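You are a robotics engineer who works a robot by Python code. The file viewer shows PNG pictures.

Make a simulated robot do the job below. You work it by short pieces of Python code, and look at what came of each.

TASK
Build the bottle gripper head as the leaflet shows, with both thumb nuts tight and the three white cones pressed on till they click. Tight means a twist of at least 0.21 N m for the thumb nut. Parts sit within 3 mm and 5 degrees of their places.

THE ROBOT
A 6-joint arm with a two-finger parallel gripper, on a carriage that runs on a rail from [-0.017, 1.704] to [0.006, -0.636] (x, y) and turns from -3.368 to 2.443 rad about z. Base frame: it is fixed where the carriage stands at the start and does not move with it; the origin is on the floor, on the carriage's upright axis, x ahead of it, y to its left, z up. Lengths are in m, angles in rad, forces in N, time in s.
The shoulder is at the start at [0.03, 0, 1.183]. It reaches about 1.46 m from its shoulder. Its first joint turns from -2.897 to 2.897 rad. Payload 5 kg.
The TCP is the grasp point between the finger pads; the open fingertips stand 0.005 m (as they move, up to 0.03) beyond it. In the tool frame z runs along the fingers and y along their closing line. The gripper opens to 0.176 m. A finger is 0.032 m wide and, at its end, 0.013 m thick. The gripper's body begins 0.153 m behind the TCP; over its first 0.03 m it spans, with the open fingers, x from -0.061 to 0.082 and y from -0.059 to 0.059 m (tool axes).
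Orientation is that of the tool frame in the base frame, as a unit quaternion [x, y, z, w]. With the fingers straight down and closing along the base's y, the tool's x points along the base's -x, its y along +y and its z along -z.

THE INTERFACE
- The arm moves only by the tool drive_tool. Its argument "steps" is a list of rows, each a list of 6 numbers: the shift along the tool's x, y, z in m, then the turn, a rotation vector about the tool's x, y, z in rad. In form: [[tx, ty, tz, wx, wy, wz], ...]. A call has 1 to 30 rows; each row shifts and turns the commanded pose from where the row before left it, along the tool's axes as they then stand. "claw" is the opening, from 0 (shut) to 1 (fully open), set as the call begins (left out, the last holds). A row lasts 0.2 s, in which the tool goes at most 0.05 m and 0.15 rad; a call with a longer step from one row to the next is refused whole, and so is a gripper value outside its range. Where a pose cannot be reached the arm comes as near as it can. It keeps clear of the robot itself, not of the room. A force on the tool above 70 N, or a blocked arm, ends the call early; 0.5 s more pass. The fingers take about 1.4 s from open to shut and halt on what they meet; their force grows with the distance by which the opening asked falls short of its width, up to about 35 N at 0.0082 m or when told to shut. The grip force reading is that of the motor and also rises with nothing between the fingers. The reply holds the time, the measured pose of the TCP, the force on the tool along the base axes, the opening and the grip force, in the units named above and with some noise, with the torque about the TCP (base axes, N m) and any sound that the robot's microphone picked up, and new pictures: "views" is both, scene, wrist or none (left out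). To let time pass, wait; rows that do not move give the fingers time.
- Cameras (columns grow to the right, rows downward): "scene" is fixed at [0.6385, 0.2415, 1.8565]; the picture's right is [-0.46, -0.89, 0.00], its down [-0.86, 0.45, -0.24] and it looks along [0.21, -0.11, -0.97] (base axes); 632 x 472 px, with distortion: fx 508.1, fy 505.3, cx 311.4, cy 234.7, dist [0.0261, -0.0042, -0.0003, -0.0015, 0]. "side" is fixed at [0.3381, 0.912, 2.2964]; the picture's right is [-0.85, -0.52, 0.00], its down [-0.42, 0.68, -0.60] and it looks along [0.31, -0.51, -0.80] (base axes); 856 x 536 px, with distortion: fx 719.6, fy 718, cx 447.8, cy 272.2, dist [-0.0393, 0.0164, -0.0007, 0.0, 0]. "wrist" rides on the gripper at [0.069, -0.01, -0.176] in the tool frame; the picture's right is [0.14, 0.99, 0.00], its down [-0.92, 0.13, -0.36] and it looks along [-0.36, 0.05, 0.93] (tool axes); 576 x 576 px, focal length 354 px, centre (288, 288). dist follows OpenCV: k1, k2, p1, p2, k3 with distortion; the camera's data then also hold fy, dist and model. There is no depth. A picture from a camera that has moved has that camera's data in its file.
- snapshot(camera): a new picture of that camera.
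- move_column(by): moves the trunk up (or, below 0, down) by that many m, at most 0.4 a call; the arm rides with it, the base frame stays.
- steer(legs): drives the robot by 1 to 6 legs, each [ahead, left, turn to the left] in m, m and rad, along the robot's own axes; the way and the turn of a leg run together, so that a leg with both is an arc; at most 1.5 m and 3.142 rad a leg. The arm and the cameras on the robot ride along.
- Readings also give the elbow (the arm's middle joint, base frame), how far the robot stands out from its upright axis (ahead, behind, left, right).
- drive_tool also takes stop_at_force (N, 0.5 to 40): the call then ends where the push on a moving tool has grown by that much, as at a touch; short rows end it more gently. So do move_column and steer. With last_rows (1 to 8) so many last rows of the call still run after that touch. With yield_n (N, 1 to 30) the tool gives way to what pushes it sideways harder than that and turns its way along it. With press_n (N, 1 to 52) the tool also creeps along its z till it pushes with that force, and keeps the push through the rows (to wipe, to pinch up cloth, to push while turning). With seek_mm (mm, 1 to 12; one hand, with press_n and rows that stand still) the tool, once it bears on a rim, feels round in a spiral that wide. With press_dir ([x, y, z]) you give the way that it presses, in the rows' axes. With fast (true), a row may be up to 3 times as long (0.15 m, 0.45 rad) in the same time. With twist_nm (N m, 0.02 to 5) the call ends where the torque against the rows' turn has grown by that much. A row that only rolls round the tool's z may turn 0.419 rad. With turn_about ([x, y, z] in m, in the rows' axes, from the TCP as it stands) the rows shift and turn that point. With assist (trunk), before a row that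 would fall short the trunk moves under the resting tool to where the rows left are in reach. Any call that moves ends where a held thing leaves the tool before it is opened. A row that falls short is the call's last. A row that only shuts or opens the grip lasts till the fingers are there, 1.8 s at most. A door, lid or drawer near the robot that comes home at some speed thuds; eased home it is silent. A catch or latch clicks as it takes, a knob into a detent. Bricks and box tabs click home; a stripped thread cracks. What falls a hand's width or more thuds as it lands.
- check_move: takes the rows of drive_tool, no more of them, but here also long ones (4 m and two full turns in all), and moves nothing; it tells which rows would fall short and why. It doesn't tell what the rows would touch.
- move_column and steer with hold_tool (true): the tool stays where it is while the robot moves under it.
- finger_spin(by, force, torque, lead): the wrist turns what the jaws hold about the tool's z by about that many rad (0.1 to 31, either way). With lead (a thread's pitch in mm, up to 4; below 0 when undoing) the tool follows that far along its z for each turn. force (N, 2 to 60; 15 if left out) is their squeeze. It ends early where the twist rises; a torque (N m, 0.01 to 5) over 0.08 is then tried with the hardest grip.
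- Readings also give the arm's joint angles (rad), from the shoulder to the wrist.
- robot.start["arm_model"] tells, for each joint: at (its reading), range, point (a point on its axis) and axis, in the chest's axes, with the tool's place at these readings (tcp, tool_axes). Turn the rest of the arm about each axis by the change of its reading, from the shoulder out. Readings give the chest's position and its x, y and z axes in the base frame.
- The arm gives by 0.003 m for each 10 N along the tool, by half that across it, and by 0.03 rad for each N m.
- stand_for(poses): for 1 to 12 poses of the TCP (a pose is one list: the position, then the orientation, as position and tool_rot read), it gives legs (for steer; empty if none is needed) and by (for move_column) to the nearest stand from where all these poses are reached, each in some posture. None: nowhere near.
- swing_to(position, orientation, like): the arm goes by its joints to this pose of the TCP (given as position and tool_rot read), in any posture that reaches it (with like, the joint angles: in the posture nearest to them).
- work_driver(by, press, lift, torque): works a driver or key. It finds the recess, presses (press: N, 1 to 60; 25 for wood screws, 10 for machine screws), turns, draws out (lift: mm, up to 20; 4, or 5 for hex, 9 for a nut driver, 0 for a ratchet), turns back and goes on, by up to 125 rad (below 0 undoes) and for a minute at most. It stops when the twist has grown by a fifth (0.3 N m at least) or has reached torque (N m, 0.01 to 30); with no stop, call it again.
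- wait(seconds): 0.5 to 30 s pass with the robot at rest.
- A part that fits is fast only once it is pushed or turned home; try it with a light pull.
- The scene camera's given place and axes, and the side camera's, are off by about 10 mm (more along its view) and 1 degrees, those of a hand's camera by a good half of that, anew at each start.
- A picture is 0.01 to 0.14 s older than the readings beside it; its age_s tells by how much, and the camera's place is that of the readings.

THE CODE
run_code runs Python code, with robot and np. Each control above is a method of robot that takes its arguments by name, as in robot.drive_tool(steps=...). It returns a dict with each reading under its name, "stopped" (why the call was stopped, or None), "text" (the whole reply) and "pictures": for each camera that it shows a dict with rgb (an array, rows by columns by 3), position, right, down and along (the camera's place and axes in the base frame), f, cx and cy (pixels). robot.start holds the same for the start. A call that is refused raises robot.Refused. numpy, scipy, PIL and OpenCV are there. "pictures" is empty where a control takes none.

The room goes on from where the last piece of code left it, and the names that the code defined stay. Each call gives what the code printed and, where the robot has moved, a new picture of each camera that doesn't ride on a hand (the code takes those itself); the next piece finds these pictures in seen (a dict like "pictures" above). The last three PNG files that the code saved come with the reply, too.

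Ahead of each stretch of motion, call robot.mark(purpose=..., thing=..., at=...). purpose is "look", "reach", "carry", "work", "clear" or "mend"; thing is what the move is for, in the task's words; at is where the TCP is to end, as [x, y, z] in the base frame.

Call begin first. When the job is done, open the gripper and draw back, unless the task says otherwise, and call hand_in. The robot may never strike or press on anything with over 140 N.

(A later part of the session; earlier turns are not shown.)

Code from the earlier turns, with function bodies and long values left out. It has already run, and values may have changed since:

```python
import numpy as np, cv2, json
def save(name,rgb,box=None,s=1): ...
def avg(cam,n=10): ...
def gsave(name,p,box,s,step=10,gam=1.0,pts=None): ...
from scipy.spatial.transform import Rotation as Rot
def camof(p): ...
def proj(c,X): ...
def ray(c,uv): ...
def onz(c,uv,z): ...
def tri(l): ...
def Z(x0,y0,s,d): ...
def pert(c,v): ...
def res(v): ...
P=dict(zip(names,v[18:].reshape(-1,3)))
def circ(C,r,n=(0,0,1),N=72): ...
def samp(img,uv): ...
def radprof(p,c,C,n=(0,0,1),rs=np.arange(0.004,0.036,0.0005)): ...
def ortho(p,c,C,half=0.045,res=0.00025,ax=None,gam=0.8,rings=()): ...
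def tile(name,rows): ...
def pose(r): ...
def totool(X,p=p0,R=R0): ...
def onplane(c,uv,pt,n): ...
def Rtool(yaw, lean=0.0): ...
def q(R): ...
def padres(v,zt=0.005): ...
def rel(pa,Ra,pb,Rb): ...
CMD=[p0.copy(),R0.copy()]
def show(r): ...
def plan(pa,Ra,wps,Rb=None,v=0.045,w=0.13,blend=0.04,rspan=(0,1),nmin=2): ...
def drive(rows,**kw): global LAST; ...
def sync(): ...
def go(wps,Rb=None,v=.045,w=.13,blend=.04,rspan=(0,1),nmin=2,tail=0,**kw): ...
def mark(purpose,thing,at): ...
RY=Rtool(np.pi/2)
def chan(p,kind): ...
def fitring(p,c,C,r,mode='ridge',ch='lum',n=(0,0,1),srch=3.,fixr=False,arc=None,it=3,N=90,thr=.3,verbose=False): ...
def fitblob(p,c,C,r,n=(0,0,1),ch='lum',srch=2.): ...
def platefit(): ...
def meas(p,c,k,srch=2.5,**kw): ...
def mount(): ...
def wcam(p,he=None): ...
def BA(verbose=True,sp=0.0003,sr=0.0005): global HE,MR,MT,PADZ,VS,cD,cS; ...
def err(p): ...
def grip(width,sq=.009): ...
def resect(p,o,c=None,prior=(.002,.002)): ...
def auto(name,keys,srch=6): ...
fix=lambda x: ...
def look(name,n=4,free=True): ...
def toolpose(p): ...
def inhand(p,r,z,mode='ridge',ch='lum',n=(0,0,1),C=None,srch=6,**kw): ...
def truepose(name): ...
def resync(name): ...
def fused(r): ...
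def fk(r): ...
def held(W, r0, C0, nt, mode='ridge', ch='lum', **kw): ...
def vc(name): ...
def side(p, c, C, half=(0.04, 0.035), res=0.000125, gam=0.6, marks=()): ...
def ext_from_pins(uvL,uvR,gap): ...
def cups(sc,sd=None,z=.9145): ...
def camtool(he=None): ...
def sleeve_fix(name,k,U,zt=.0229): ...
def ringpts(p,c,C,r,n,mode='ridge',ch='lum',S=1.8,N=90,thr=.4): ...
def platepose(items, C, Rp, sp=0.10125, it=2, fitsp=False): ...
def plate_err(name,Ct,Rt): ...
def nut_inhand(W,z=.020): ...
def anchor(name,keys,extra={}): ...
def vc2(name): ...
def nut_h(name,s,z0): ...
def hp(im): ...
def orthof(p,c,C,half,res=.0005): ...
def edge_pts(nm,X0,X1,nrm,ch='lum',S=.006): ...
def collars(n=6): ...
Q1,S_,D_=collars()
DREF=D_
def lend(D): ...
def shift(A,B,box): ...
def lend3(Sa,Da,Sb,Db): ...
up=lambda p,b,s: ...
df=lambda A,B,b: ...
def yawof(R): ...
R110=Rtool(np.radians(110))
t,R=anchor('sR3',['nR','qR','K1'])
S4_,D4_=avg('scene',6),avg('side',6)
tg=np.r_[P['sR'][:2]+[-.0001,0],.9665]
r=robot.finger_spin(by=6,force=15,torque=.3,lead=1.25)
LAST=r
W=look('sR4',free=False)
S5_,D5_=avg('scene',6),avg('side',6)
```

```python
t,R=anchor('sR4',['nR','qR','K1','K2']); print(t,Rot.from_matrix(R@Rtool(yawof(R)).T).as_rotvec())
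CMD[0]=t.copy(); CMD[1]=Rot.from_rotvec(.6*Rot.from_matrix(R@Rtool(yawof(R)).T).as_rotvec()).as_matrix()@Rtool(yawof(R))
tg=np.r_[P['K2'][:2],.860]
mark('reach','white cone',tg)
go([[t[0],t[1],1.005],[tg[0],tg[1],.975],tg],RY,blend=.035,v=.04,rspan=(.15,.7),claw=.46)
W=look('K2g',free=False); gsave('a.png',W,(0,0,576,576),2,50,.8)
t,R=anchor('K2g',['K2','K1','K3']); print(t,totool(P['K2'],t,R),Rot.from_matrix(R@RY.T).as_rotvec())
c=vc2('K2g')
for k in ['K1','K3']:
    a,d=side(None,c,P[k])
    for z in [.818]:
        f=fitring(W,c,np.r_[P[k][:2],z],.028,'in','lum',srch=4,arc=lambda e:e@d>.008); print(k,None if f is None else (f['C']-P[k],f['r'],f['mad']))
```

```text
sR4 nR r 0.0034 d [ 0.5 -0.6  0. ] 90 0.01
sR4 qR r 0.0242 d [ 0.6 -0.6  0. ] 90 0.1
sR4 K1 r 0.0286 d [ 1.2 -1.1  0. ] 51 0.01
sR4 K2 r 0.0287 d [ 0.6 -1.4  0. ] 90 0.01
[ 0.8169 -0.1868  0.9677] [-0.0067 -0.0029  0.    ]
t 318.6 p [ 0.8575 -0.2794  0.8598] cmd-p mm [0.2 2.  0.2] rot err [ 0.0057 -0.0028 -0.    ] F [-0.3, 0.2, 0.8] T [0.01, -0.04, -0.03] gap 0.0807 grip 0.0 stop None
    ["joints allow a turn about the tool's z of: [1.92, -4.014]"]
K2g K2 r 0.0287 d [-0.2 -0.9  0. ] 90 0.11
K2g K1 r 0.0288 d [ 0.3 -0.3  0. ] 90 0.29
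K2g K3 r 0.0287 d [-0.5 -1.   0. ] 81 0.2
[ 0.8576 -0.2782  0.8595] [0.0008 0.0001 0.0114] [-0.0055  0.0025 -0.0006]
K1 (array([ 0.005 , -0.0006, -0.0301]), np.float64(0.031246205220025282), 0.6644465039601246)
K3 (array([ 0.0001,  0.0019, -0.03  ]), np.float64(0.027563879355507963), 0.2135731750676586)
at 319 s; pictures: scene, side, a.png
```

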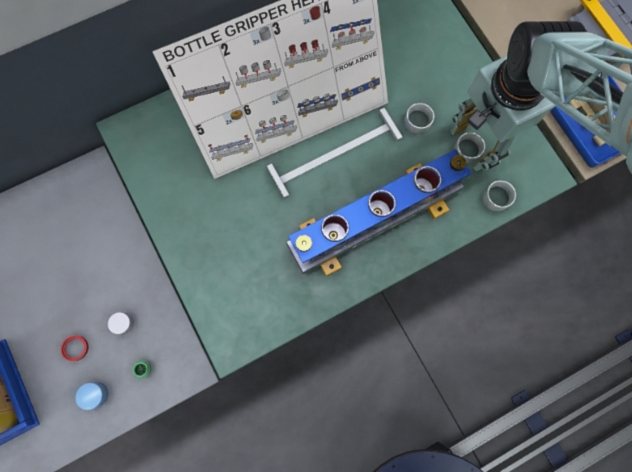

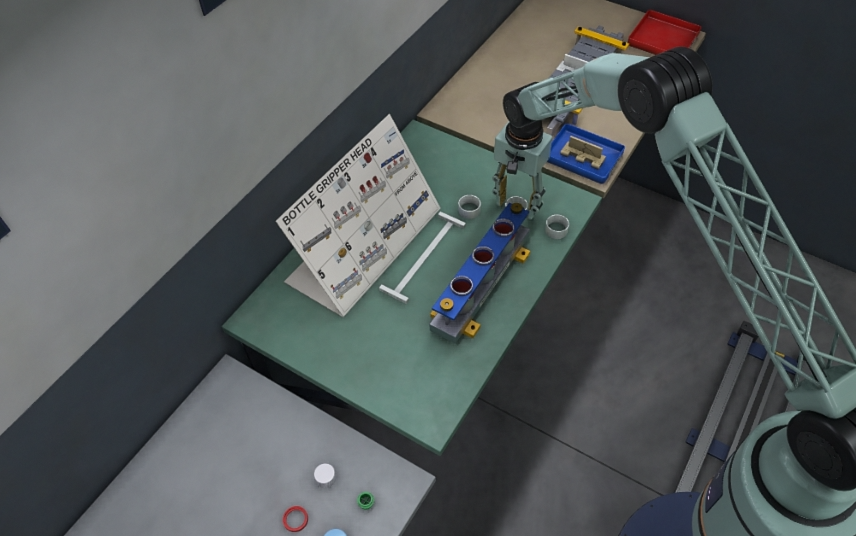

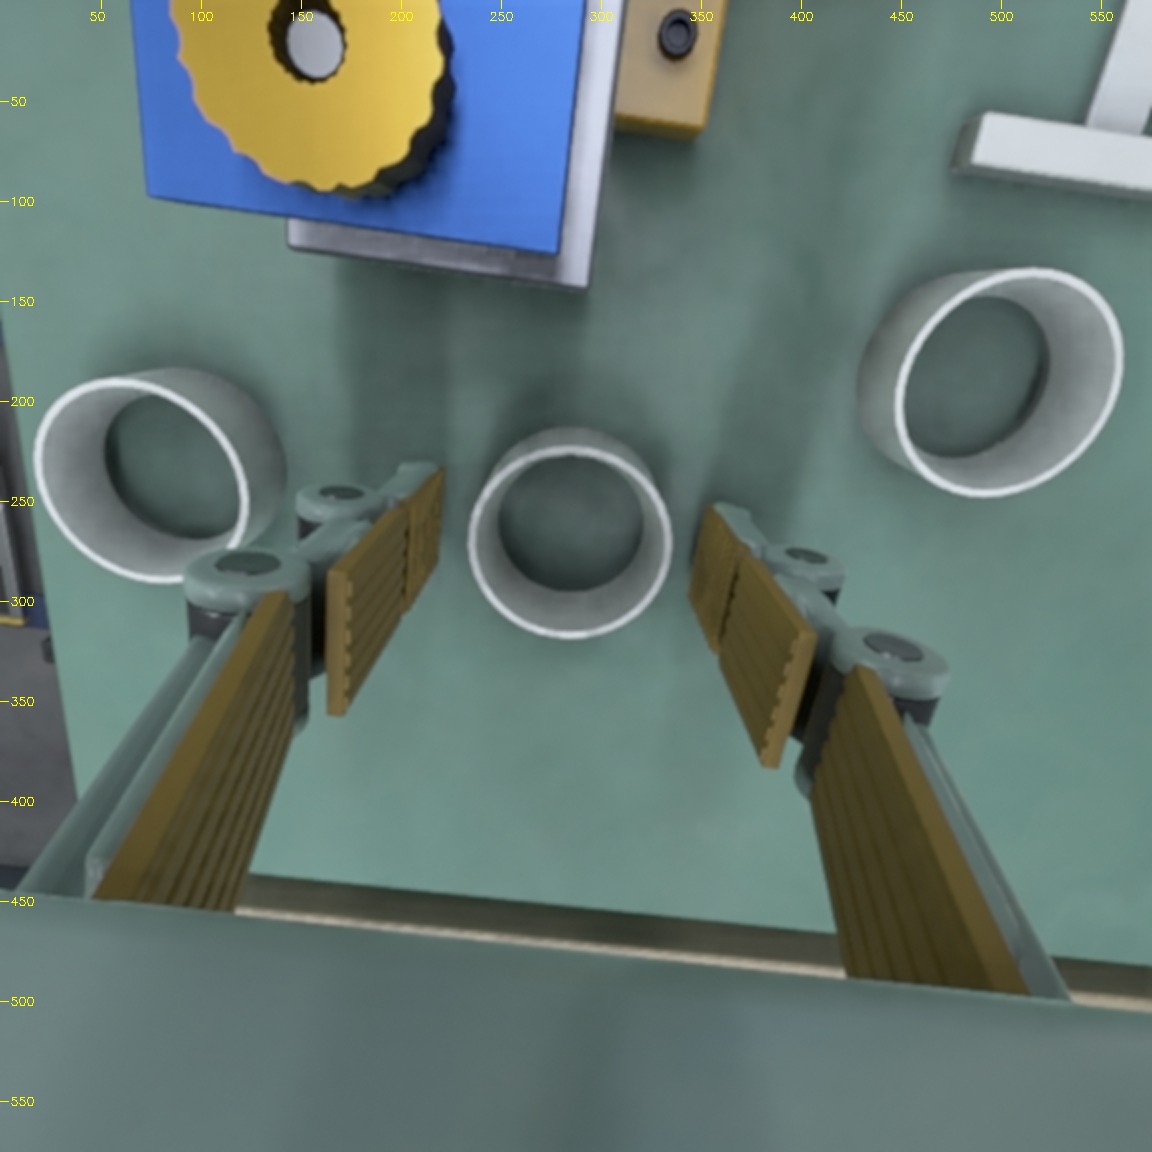

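```python
CMD[0]=t.copy()
grip(.060,.013)
W=look('K2c'); ktop,f=held(W,.02875,[0,0,.0114],(0,0,1)); print(ktop,f['r'],inhand(W,.0288,.0114))
def cone_inhand(W,z):
    f=inhand(W,.0288,z); g=inhand(W,.0233,z+.021,'out','lum',srch=3,arc=lambda d:d[:,0]<.006); print('cone top',f['C'],round(f['r'],5),'step',g['C'],round(g['r'],5),round(g['mad'],2)); return f['C'],g['C']
kt,ks=cone_inhand(W,.0114)
if abs(LAST['finger_gap']-.0585)<.003:
    tg=np.r_[P['qL'][:2],.9415+.008+.030]-RY@kt
    mark('carry','white cone',tg-[0,0,.018])
    go([[CMD[0][0],CMD[0][1],1.03],[tg[0],tg[1],1.025],tg],RY,blend=.04,v=.045)
    W=look('qLh',free=False); gsave('a.png',W,(0,0,576,576),2,50,.8); kt,ks=cone_inhand(W,.0114)
    gsave('b.png',W,(220,195,350,335),7,10,.8)
```

```text
t 319.7 p [ 0.8576 -0.2793  0.8596] cmd-p mm [ 0.   1.1 -0.1] rot err [ 0.0085 -0.0028 -0.    ] F [-0.1, 0.5, -0.3] T [0.04, -0.04, 0.0] gap 0.0586 grip 34.6 stop None
    ['mean force: [-0.17, 0.12, -0.13]', "joints allow a turn about the tool's z of: [1.92, -4.014]"]
[0.0003 0.0001 0.0123] 0.028750486372196345 {'C': array([0.0006, 0.0001, 0.0114]), 'r': np.float64(0.02862031973622044), 'uv': array([284.7063, 273.2674]), 'n': 90, 'mad': 0.21158764912536404}
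cone top [0.0006 0.0001 0.0114] 0.02862 step [0.0009 0.0001 0.0324] 0.0233 0.1
t 323.0 p [0.815  0.082  0.9919] cmd-p mm [-0.6 -0.5 -1. ] rot err [ 0.0014 -0.0014  0.0014] F [0.8, 1.0, 0.5] T [-0.01, -0.05, 0.0] gap 0.0586 grip 34.5 stop None
    ["joints allow a turn about the tool's z of: [1.396, -4.363]"]
cone top [0.0005 0.0001 0.0114] 0.02853 step [0.0013 0.0001 0.0324] 0.02219 0.28
at 323 s; pictures: scene, side, a.png, b.png
```

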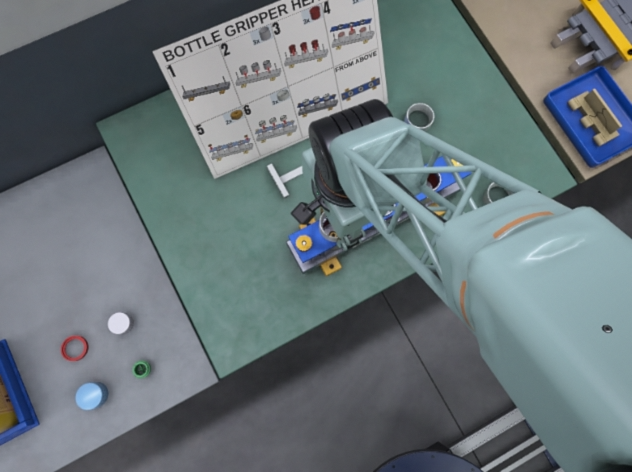

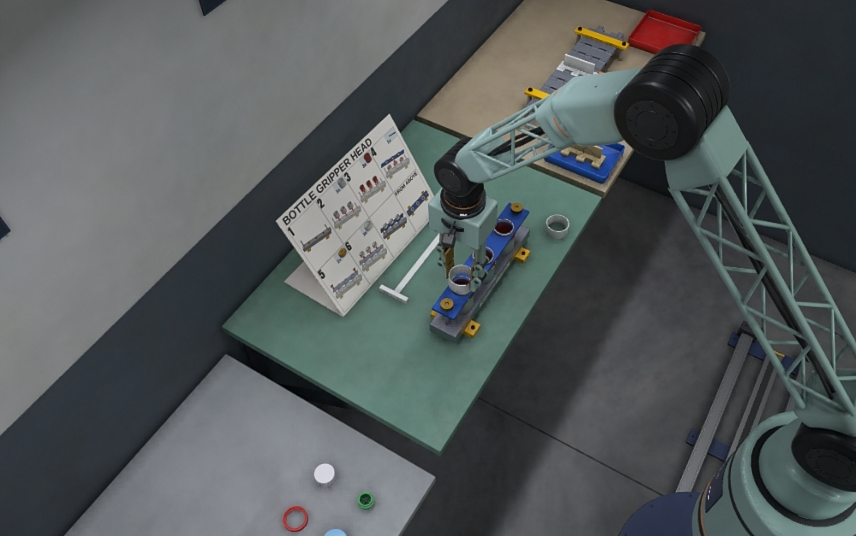

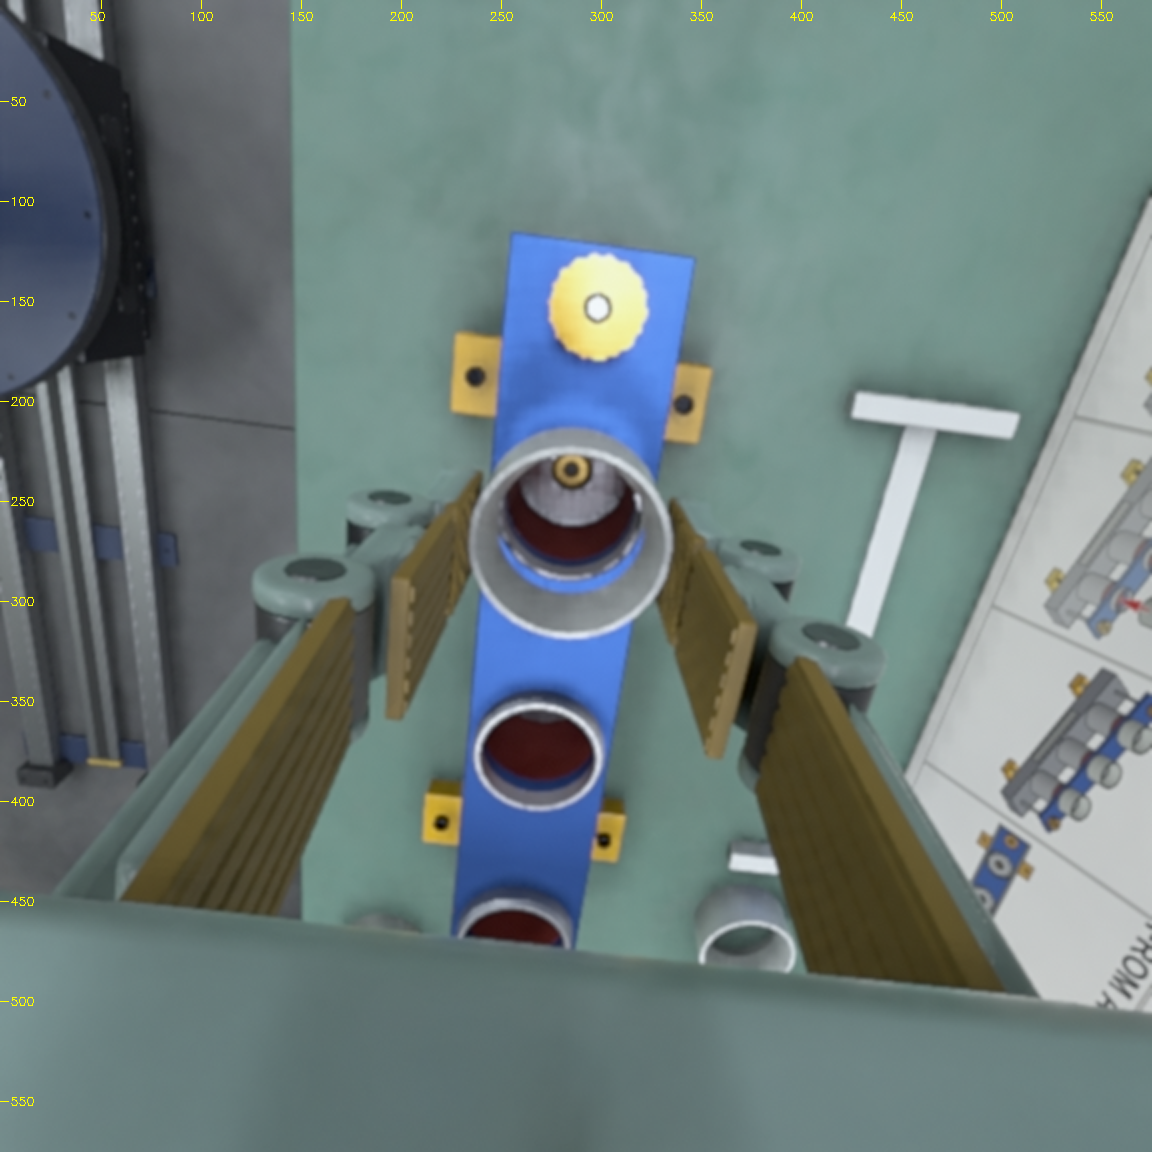

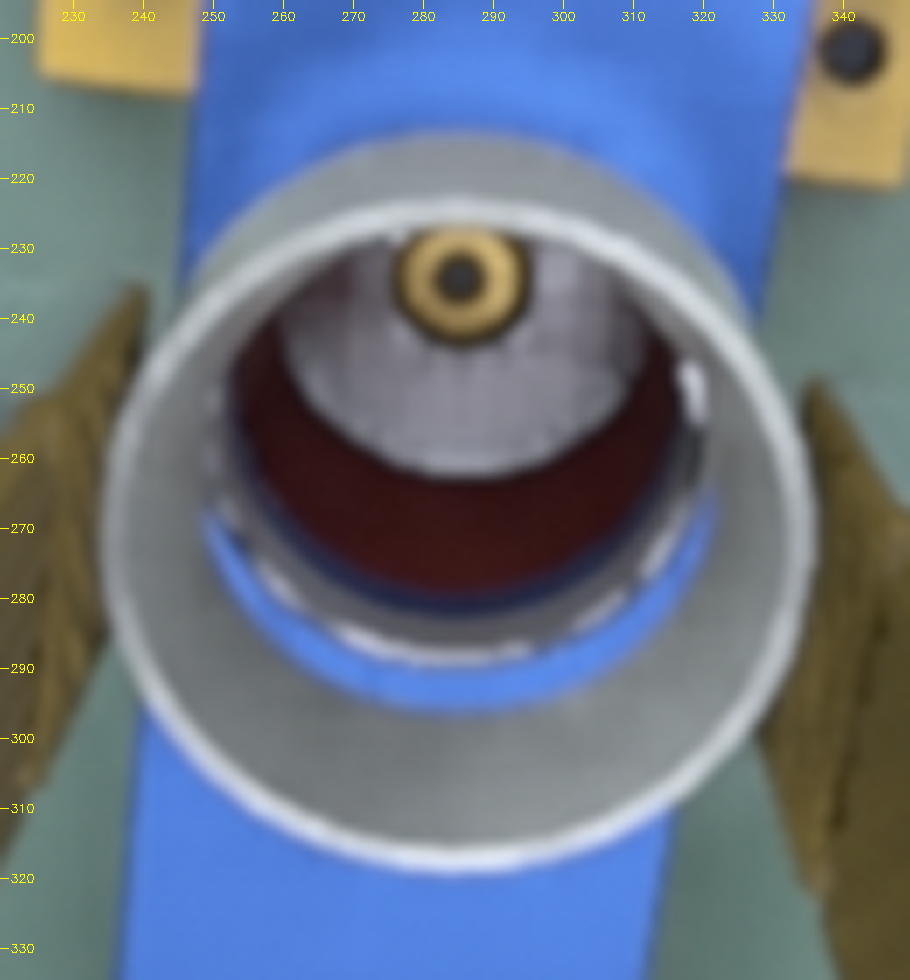

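```python
t,R=anchor('qLh',['nL','sL','K1'],Z(0,0,2,dict(fFL=(683,404),fNR=(441,822),fFR=(603,840)))); c=vc2('qLh')
f=fitring(W,c,P['qL'],.024,'ridge','r',srch=2,fixr=True,arc=lambda d:d[:,1]<-.008); g=fitring(W,c,P['qM'],.024,'ridge','lum',srch=3)
print('qL',f['C'],P['qL'],'qM',g['C'],g['r'],P['qM'])
b=inhand(W,.030,.0414,'out','blue',srch=3,fixr=True,arc=lambda d:d[:,0]>.012); print('bottom',b['C'],b['mad'])
kb=t+R@(kt+[0,0,.030]); print('tcp',t,'cone bottom',kb,Rot.from_matrix(R@RY.T).as_rotvec())
d=((f['C']+P['qL'])/2-kb)[:2]; print(d); assert np.abs(d).max()<.003
CMD[0]=t.copy(); x,y=t[:2]+d
go([[x,y,t[2]-.002],[x,y,.970]],v=.003,blend=.002,stop_at_force=6)
W=look('qLd',free=False); gsave('b.png',W,(220,195,350,335),7,10,.8); cone_inhand(W,.0114)
t,R=anchor('qLd',['nL','sL','qM']); print(t,'cone bottom',t+R@(kt+[0,0,.030]))
```

```text
qLh nL r 0.0033 d [ 0.  -0.1  0. ] 90 0.0
qLh sL r 0.0031 d [0.4 0.2 0. ] 90 0.1
qLh K1 r 0.0286 d [ 0.1 -0.3  0. ] 55 0.0
qL [0.8146 0.0822 0.9416] [0.8145 0.0821 0.9416] qM [ 0.8159 -0.0195  0.9415] 0.024015132179901106 [ 0.8158 -0.0193  0.9415]
bottom [0.0001 0.0001 0.0414] 0.10477936199473842
tcp [0.8149 0.0825 0.9916] cone bottom [0.815  0.0829 0.9502] [-0.0002  0.0011  0.0006]
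[-0.0005 -0.0008]
t 325.3 p [0.8153 0.0817 0.9741] cmd-p mm [-0.9  0.  -4.1] rot err [ 0.0042 -0.0014 -0.    ] F [1.2, 0.1, 0.4] T [-0.05, 0.05, -0.01] gap 0.0586 grip 34.6 stop stopped in row 9: the force on the tool changed by as much as was asked; the commanded pose now lies on the row's line, as far along as the tool got
    ["joints allow a turn about the tool's z of: [1.396, -4.363]", 'heard: snap', "stopped in row 9: the force on the tool changed by as much as was asked; the commanded pose now lies on the row's line, as far along as the tool got"]
cone top [0.0006 0.0001 0.0114] 0.02855 step [0.0008 0.     0.0324] 0.02261 0.2
qLd nL r 0.0033 d [ 0.5 -0.5  0. ] 90 0.02
qLd sL r 0.0031 d [ 0.7 -0.1  0. ] 90 0.01
qLd qM r 0.024 d [ 0.7 -0.4  0. ] 90 0.01
[0.8144 0.0819 0.9746] cone bottom [0.8145 0.0822 0.9332]
at 325 s; pictures: scene, side, b.png
```

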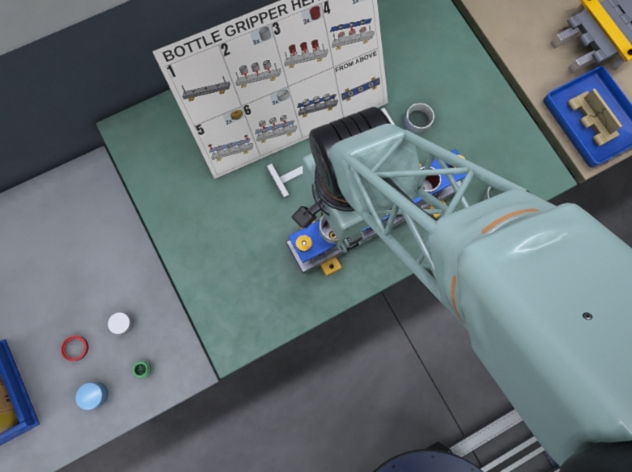

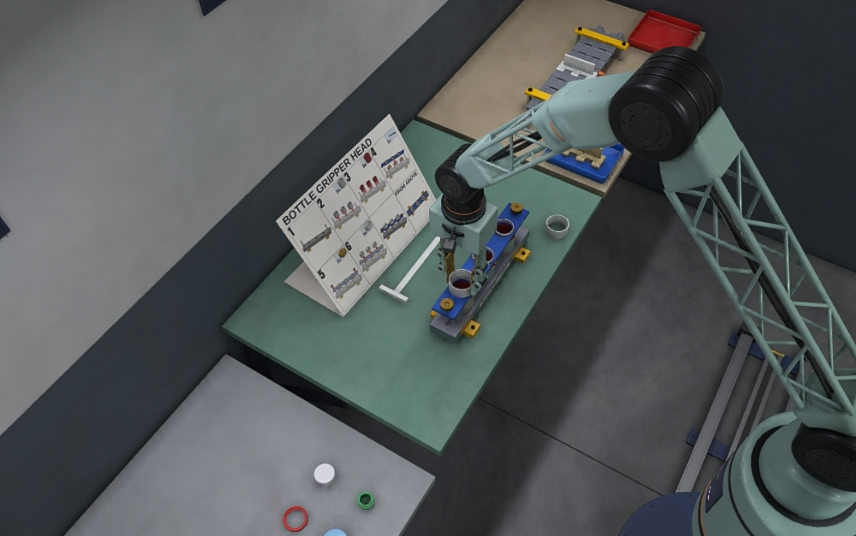

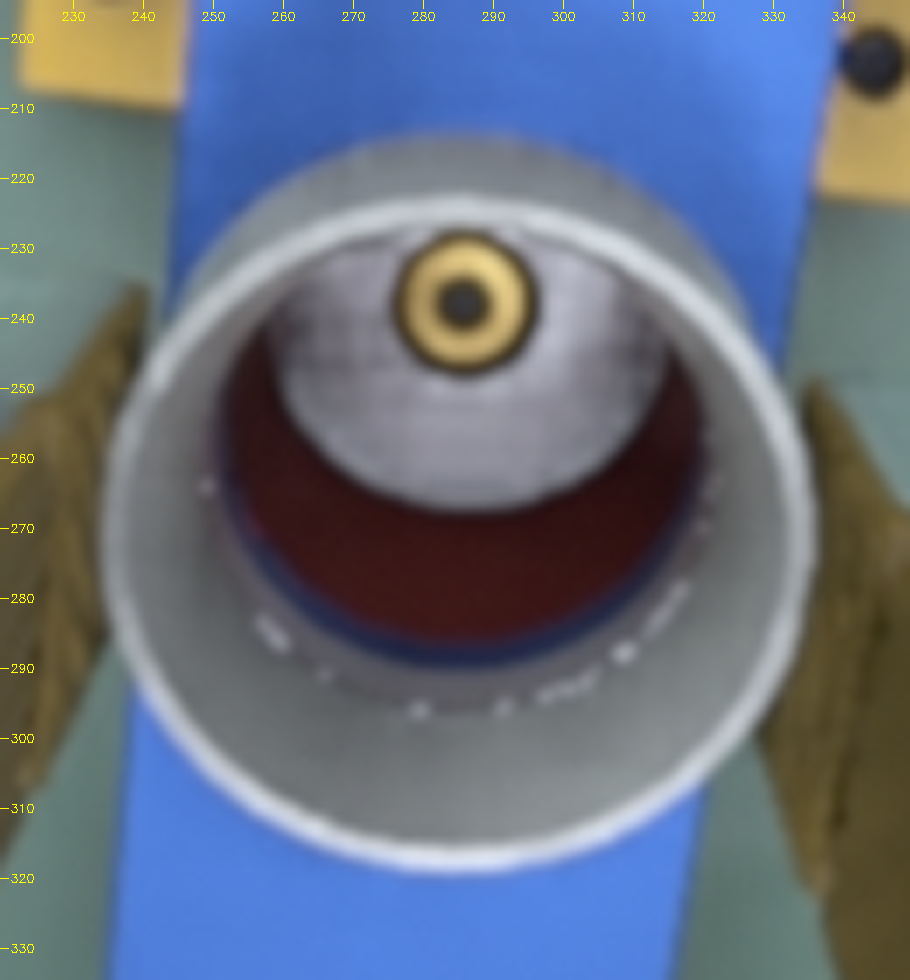

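```python
CMD[0]=t.copy(); z0=LAST['position'][2]
mark('work','white cone',t)
r=drive([[0,0,.0022,0,0,0]]*2+[[0]*6]*2)
fz=r['mean force'][2]; zp=r['position'][2]
up=.0003*fz+.0011
r=drive([[0,0,-up/2,0,0,0]]*2+[[0]*6]*3)
print(z0,zp,r['position'][2])
W=look('qLp',free=False); cone_inhand(W,.0114)
t,R=anchor('qLp',['nL','sL','qM']); print(t,'cone bottom',t+R@(kt+[0,0,.030]))
```

```text
t 326.1 p [0.8153 0.0817 0.9741] cmd-p mm [-0.9  0.2 -3.9] rot err [ 0.0014 -0.0014 -0.    ] F [-0.9, -0.3, 9.4] T [-0.02, 0.08, 0.01] gap 0.0586 grip 34.6 stop None
    ['mean force: [-0.67, -0.16, 10.48]', "joints allow a turn about the tool's z of: [1.396, -4.363]"]
t 327.2 p [0.8153 0.0817 0.9742] cmd-p mm [-0.9  0.2  0.2] rot err [ 0.0014 -0.0014 -0.    ] F [0.3, 0.2, 0.3] T [0.03, 0.03, 0.01] gap 0.0586 grip 34.2 stop None
    ['mean force: [0.13, 0.41, 0.97]', "joints allow a turn about the tool's z of: [1.396, -4.363]"]
0.9741 0.9741 0.9742
cone top [0.0006 0.0001 0.0114] 0.02855 step [0.0008 0.0001 0.0324] 0.02251 0.18
qLp nL r 0.0033 d [-0.1 -0.3  0. ] 90 0.01
qLp sL r 0.0031 d [ 0. -0.  0.] 90 0.0
qLp qM r 0.024 d [ 0.1 -0.1  0. ] 90 0.01
[0.8144 0.0819 0.9747] cone bottom [0.8145 0.0822 0.9333]
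at 327 s; pictures: scene, side
```

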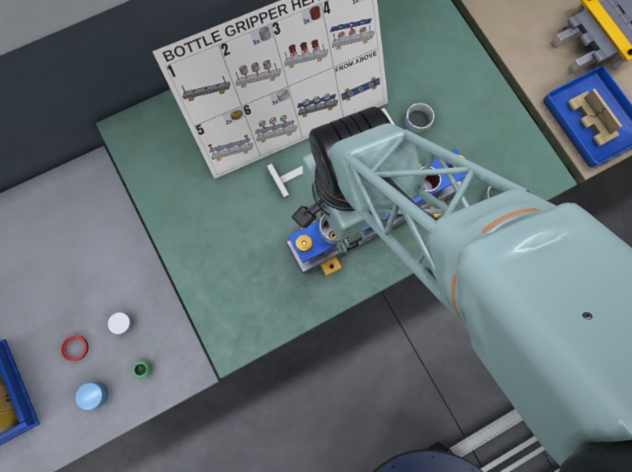

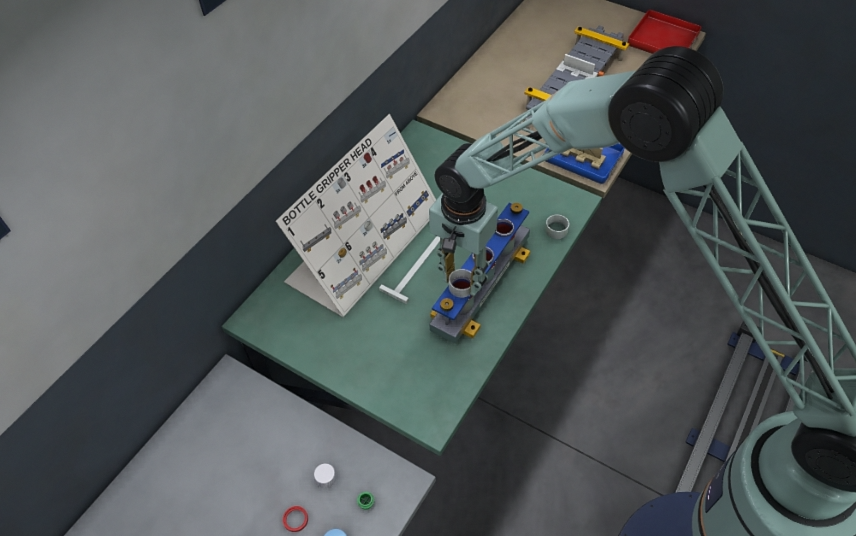

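```python
r=drive([[0,0,-.0016,0,0,0]]+[[0]*6]*3)
W=look('qLq',free=False); cone_inhand(W,.0114)
t,R=anchor('qLq',['nL','sL','qM']); print(t,'cone bottom',t+R@(kt+[0,0,.030]))
```

```text
t 328.1 p [0.8153 0.0817 0.9742] cmd-p mm [-0.9  0.2  1.8] rot err [ 0.0028 -0.0028 -0.0028] F [0.2, 0.5, -1.9] T [-0.02, 0.04, 0.01] gap 0.0585 grip 34.0 stop None
    ['mean force: [0.07, -0.21, -2.67]', "joints allow a turn about the tool's z of: [1.396, -4.363]"]
cone top [0.0006 0.0001 0.0114] 0.02857 step [0.0007 0.0002 0.0324] 0.02246 0.16
qLq nL r 0.0033 d [-0.4 -0.3  0. ] 90 0.01
qLq sL r 0.0031 d [-0.2 -0.   0. ] 90 0.01
qLq qM r 0.024 d [-0.1 -0.1  0. ] 90 0.0
[0.8144 0.0819 0.9746] cone bottom [0.8144 0.0822 0.9332]
at 328 s; pictures: scene, side
```

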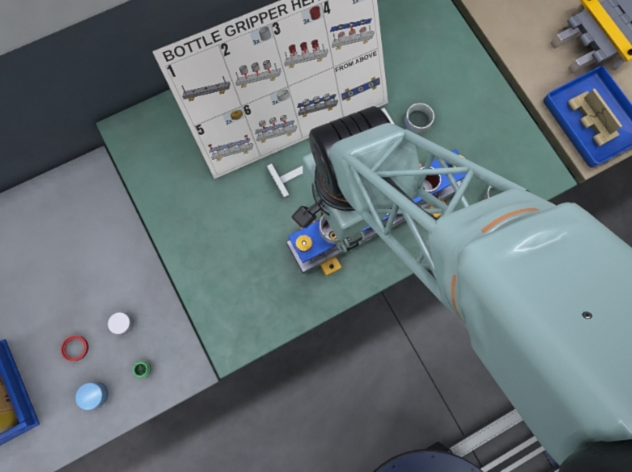

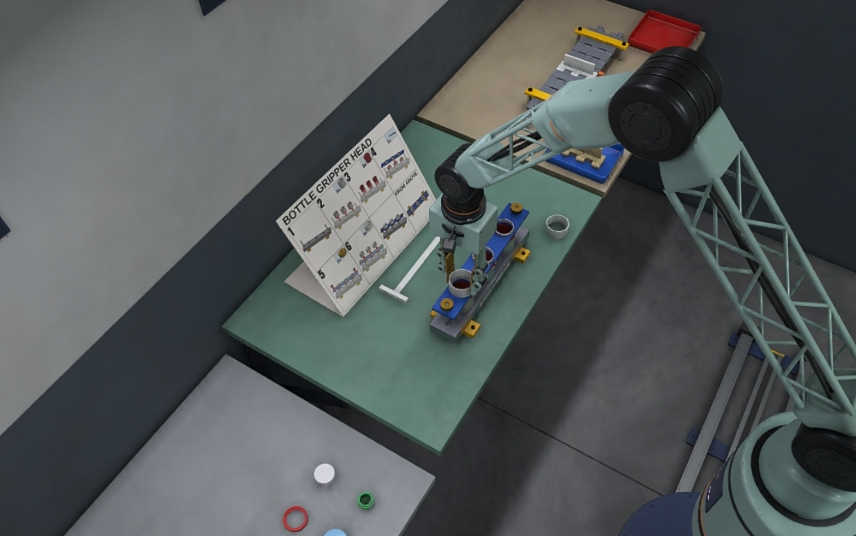

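```python
P['qL']=np.array([.8146,.0822,.9416]); P['qM']=np.array([.8159,-.0194,.9415]); P['qR']=np.array([.8171,-.1208,.9415])
def fetch_cone(k,q,via=None):
    global W,kt,t,R
    mark('clear','white cone',[CMD[0][0],CMD[0][1],1.015])
    drive([[0]*6],claw=.46)
    CMD[0]=.5*CMD[0]+.5*fused(LAST)
    tg=np.r_[P[k][:2],.860]
    mark('reach','white cone',tg)
    go([[CMD[0][0],CMD[0][1],1.025],[tg[0],tg[1],.99],tg],RY,blend=.045,v=.043)
    W=look(k+'g',free=False); gsave('c.png',W,(0,0,576,576),1,50,.8)
    top,f=held(W,.02865,[0,0,.012],(0,0,1)); print('cone in tool',top,f['mad']); assert np.abs(top[:2]).max()<.006 and abs(top[2]-.012)<.006
    CMD[0]=P[k]-CMD[1]@top
    drive([rel(CMD[0],CMD[1],tg,CMD[1]),[0]*6,[0]*6,[0]*6],claw=.047/.176)
    W=look(k+'c'); top,f=held(W,.02862,[0,0,.012],(0,0,1)); print('held',top); kt=top
    assert abs(LAST['finger_gap']-.0585)<.003
    tg=np.r_[P[q][:2],.9415+.008+.030]-RY@kt
    mark('carry','white cone',tg-[0,0,.017])
    go([[CMD[0][0],CMD[0][1],1.03],[tg[0],tg[1],1.025],tg],RY,blend=.04,v=.045)
    W=look(q+'h',free=False); gsave('a.png',W,(0,0,576,576),2,50,.8); cone_inhand(W,kt[2])
CMD[0]=t+[0,0,.001]
fetch_cone('K3','qM')
```

```text
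t 328.9 p [0.8136 0.0819 0.9746] cmd-p mm [ 0.8 -0.   1. ] rot err [ 0.0014 -0.0014 -0.0028] F [-0.4, 0.4, 0.4] T [0.0, -0.03, -0.01] gap 0.0803 grip 0.2 stop None
    ['mean force: [0.06, 0.04, -1.03]', "joints allow a turn about the tool's z of: [1.396, -4.363]"]
t 332.2 p [ 0.7361 -0.2773  0.8622] cmd-p mm [-0.9  0.8 -2.2] rot err [ 0.0042 -0.0014 -0.0028] F [0.5, 0.2, 0.0] T [0.03, -0.01, 0.02] gap 0.0803 grip 0.0 stop None
    ["joints allow a turn about the tool's z of: [1.92, -4.014]"]
cone in tool [-0.     -0.0015  0.0162] 0.10580371088518939
t 333.0 p [ 0.7338 -0.2766  0.8572] cmd-p mm [1.4 0.1 2.8] rot err [ 0.0028 -0.     -0.0028] F [-0.7, 0.4, -0.9] T [0.03, 0.03, -0.02] gap 0.0589 grip 34.7 stop None
    ['mean force: [-0.42, -0.03, 0.03]', "joints allow a turn about the tool's z of: [1.92, -4.014]"]
held [-0.      0.0001  0.0112]
t 336.0 p [ 0.8134 -0.0212  0.9854] cmd-p mm [2.4 1.8 5.3] rot err [ 0.0028 -0.     -0.0028] F [-1.2, -0.2, 0.2] T [-0.01, 0.04, 0.0] gap 0.0589 grip 34.6 stop None
    ["joints allow a turn about the tool's z of: [1.571, -4.363]"]
cone top [-0.0001  0.0002  0.0112] 0.02858 step [0.0047 0.0005 0.0322] 0.02349 0.17
at 336 s; pictures: scene, side, c.png, a.png
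```

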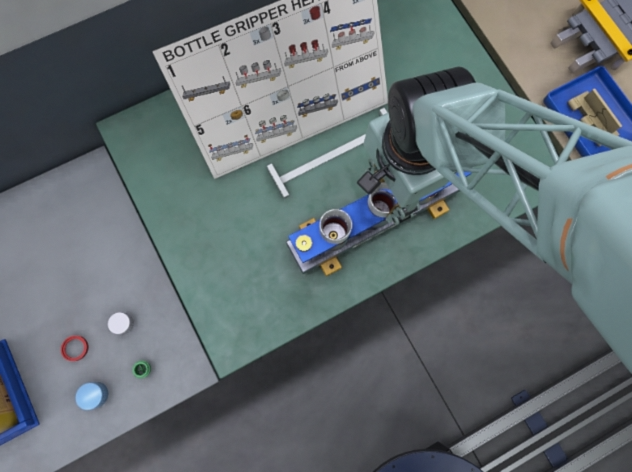

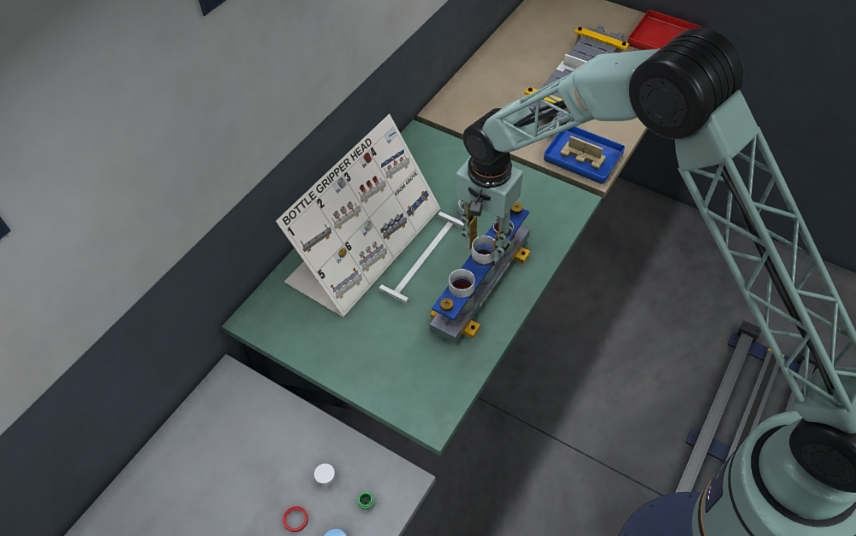

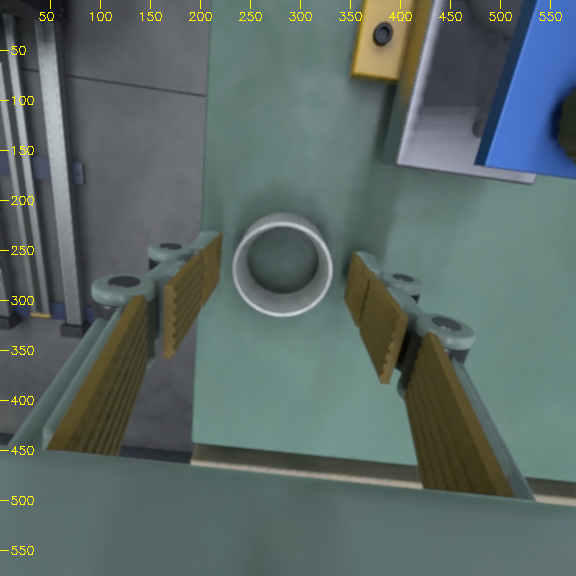

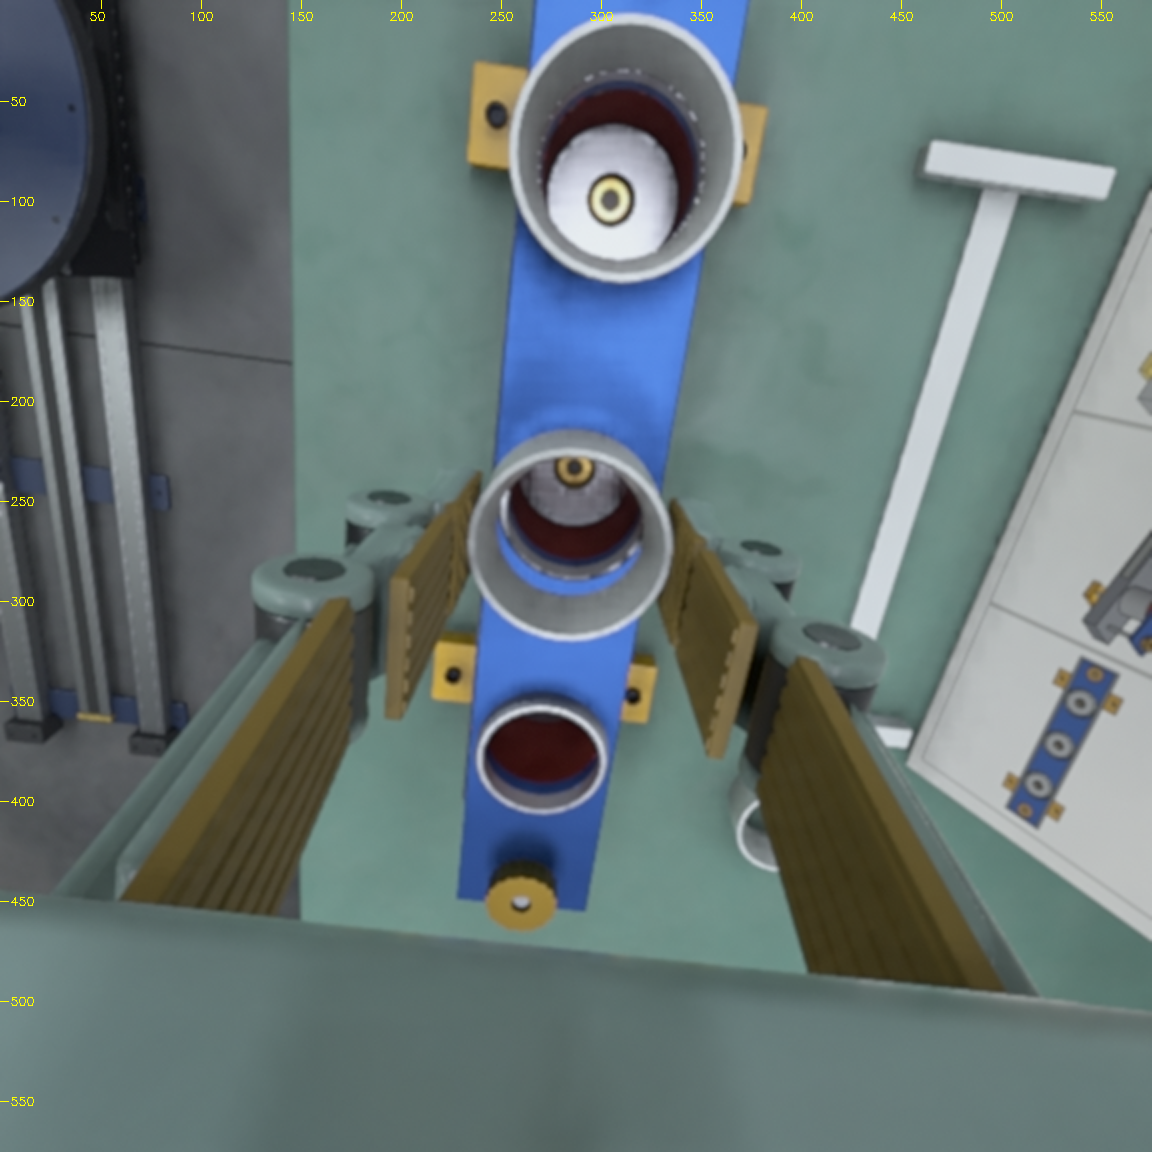

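```python
def seat_cone(q,keys,extra,zt):
    global W,t,R
    t,R=anchor(q+'h',keys,extra); c=vc2(q+'h')
    f=fitring(W,c,P[q],.024,'ridge','r',srch=2,fixr=True,arc=lambda d:d[:,1]<-.008); print('collar arc',f['C'],P[q])
    kt=inhand(W,.0287,zt)['C']; kb=t+R@(kt+[0,0,.030]); d=(P[q]-kb)[:2]; print('tcp',t,'cone bottom',kb,'offset',d,Rot.from_matrix(R@RY.T).as_rotvec())
    assert np.abs(d).max()<.004 and np.abs(f['C']-P[q]).max()<.001
    CMD[0]=t.copy(); x,y=t[:2]+d
    rows=[rel(t,CMD[1],[x,y,t[2]],CMD[1]),[0]*6]+[[0,0,(t[2]-(.9633+zt-.005))/7,0,0,0]]*7
    r=drive(rows,stop_at_force=10)
    W=look(q+'d',free=False); gsave('b.png',W,(220,195,350,335),7,10,.8); k2=inhand(W,.0287,zt)['C']
    t,R=anchor(q+'d',keys); print(t,'cone bottom',t+R@(k2+[0,0,.030])); CMD[0]=t.copy(); return r
r=seat_cone('qM',['nL','nM','qR'],Z(0,0,2,dict(fNR=(453,675),fFR=(633,695))),.0105)
```

```text
qMh nL r 0.0035 d [-0.3  0.4  0. ] 90 0.09
qMh nM r 0.0033 d [-0.3  0.5  0. ] 90 0.09
qMh qR r 0.024 d [-0.2  0.6  0. ] 90 0.01
collar arc [ 0.816  -0.019   0.9415] [ 0.8159 -0.0194  0.9415]
tcp [ 0.8146 -0.0207  0.9871] cone bottom [ 0.8148 -0.0206  0.9466] offset [0.0011 0.0012] [-0.003  -0.0013  0.0014]
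t 338.6 p [ 0.8165 -0.0183  0.9746] cmd-p mm [-0.8 -1.2 -5.8] rot err [ 0.0028 -0.     -0.0028] F [0.2, -0.3, -0.3] T [-0.02, 0.03, 0.01] gap 0.0589 grip 34.2 stop stopped in row 9: the force on the tool changed by as much as was asked; the commanded pose now lies on the row's line, as far along as the tool got
    ["joints allow a turn about the tool's z of: [1.571, -4.363]", 'heard: snap', "stopped in row 9: the force on the tool changed by as much as was asked; the commanded pose now lies on the row's line, as far along as the tool got"]
qMd nL r 0.0035 d [0.9 0.5 0. ] 90 0.1
qMd nM r 0.0033 d [0.9 0.2 0. ] 90 0.01
qMd qR r 0.024 d [ 1.1 -0.1  0. ] 90 0.0
[ 0.8158 -0.0191  0.9744] cone bottom [ 0.8159 -0.019   0.9339]
at 339 s; pictures: scene, side, b.png
```

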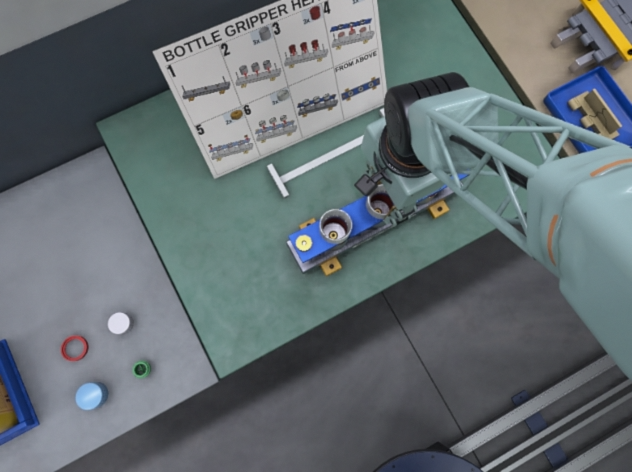

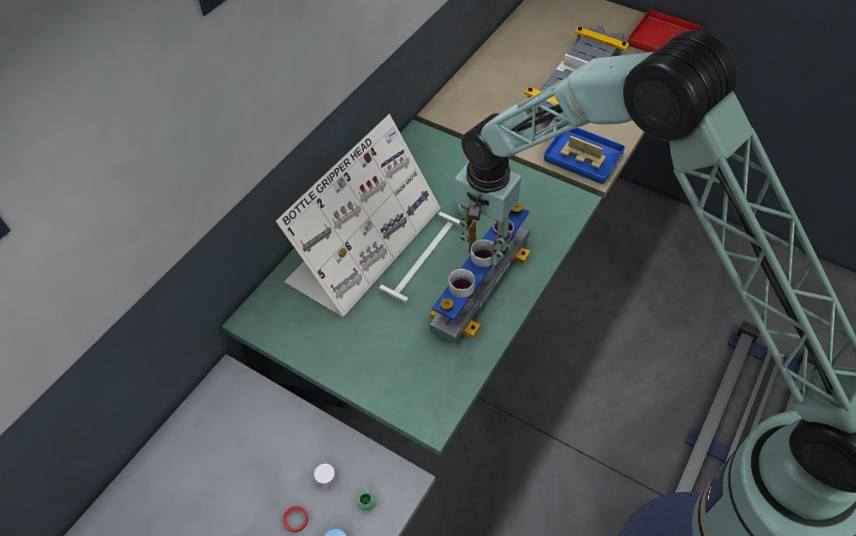

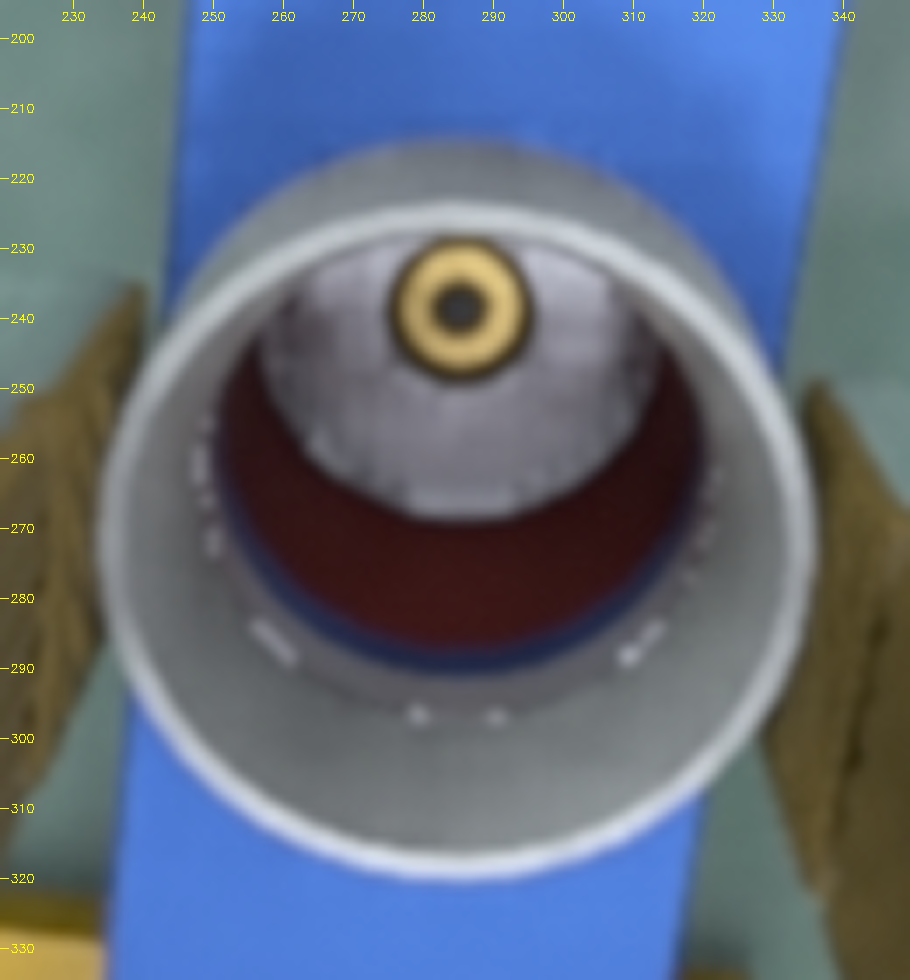

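```python
def pulltest(q,keys,dz=.002):
    global W,t,R
    z0=t[2]; mark('work','white cone',t)
    r=drive([[0,0,-dz,0,0,0]]+[[0]*6]*3)
    W=look(q+'q',free=False); t,R=anchor(q+'q',keys); print('rose mm',(t[2]-z0)*1000,'pull',r['mean force']); return r['mean force'][2]<-1.8 and t[2]-z0<.0006
ok=pulltest('qM',['nL','nM','qR'])
def fetch_cone(k,q):
    global W,kt,t,R
    mark('clear','white cone',[CMD[0][0],CMD[0][1],1.015])
    drive([[0]*6],claw=.46)
    CMD[0]=.5*CMD[0]+.5*fused(LAST)
    tg=np.r_[P[k][:2],.860]
    mark('reach','white cone',tg)
    go([[CMD[0][0],CMD[0][1],1.025],[tg[0],tg[1],.99],tg],RY,blend=.045,v=.043)
    W=look(k+'g',free=False); gsave('c.png',W,(0,0,576,576),1,50,.8)
    zt=.5*(fused(LAST)[2]+CMD[0][2])-P[k][2]
    f=inhand(W,.0287,zt); top=f['C']; print('cone in tool',top,f['r']); assert np.abs(top[:2]).max()<.006 and abs(zt-.012)<.005
    CMD[0]=P[k]-CMD[1]@top
    drive([rel(CMD[0],CMD[1],tg,CMD[1]),[0]*6,[0]*6,[0]*6],claw=.047/.176)
    W=look(k+'c'); top,f=held(W,.02862,[0,0,.012],(0,0,1)); print('held',top); kt=inhand(W,.0287,.012)['C']
    assert abs(LAST['finger_gap']-.0585)<.003
    tg=np.r_[P[q][:2],.9415+.009+.030]-RY@kt
    mark('carry','white cone',tg-[0,0,.017])
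    go([[CMD[0][0],CMD[0][1],1.03],[tg[0],tg[1],1.03],tg],RY,blend=.04,v=.04)
    W=look(q+'h',free=False); gsave('a.png',W,(0,0,576,576),2,50,.8); cone_inhand(W,kt[2])
print(ok)
if ok: fetch_cone('K1','qR')
```

```text
t 339.5 p [ 0.8165 -0.0182  0.9746] cmd-p mm [-0.7 -0.9  1.8] rot err [ 0.0028 -0.     -0.0028] F [3.0, -2.0, -4.2] T [0.03, -0.01, -0.01] gap 0.0589 grip 35.0 stop None
    ['mean force: [3.56, -1.2, -4.32]', "joints allow a turn about the tool's z of: [1.571, -4.363]"]
qMq nL r 0.0035 d [0.9 0.5 0. ] 90 0.1
qMq nM r 0.0034 d [0.9 0.1 0. ] 90 0.02
qMq qR r 0.0241 d [ 1.1 -0.3  0. ] 90 0.01
rose mm 0.04885936441534344 pull [3.56, -1.2, -4.32]
True
t 340.7 p [ 0.8165 -0.0183  0.9746] cmd-p mm [-0.7 -0.8  1.8] rot err [ 0.0028 -0.     -0.0028] F [0.2, 0.0, -0.4] T [0.01, -0.02, 0.02] gap 0.0808 grip 0.0 stop None
    ['mean force: [0.28, -0.13, 0.13]', "joints allow a turn about the tool's z of: [1.571, -4.363]"]
t 343.6 p [ 0.9676 -0.2148  0.8606] cmd-p mm [-0.1 -1.8 -0.6] rot err [ 0.0014 -0.0014 -0.0028] F [0.5, -0.6, -0.2] T [0.0, 0.0, 0.0] gap 0.0808 grip 0.0 stop None
    ["joints allow a turn about the tool's z of: [1.745, -4.189]"]
cone in tool [-0.0013  0.0001  0.0126] 0.028572443710256492
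t 344.4 p [ 0.9673 -0.2161  0.8598] cmd-p mm [ 0.2 -0.5  0.2] rot err [ 0.0042 -0.0014 -0.0028] F [0.3, -0.2, 0.9] T [0.03, 0.01, -0.03] gap 0.0584 grip 34.8 stop None
    ['mean force: [-0.25, -0.14, 0.33]', "joints allow a turn about the tool's z of: [1.745, -4.189]"]
held [-0.0004  0.0001  0.0122]
t 347.1 p [ 0.8156 -0.1223  0.9932] cmd-p mm [ 1.4  1.8 -0.7] rot err [ 0.0014 -0.0014 -0.0028] F [0.2, -1.3, -0.2] T [0.0, -0.05, -0.02] gap 0.0584 grip 34.9 stop None
    ["joints allow a turn about the tool's z of: [1.745, -4.189]"]
cone top [-0.0005  0.0001  0.012 ] 0.02848 step [ 0.0062 -0.0002  0.033 ] 0.02354 0.28
at 347 s; pictures: scene, side, c.png, a.png
```

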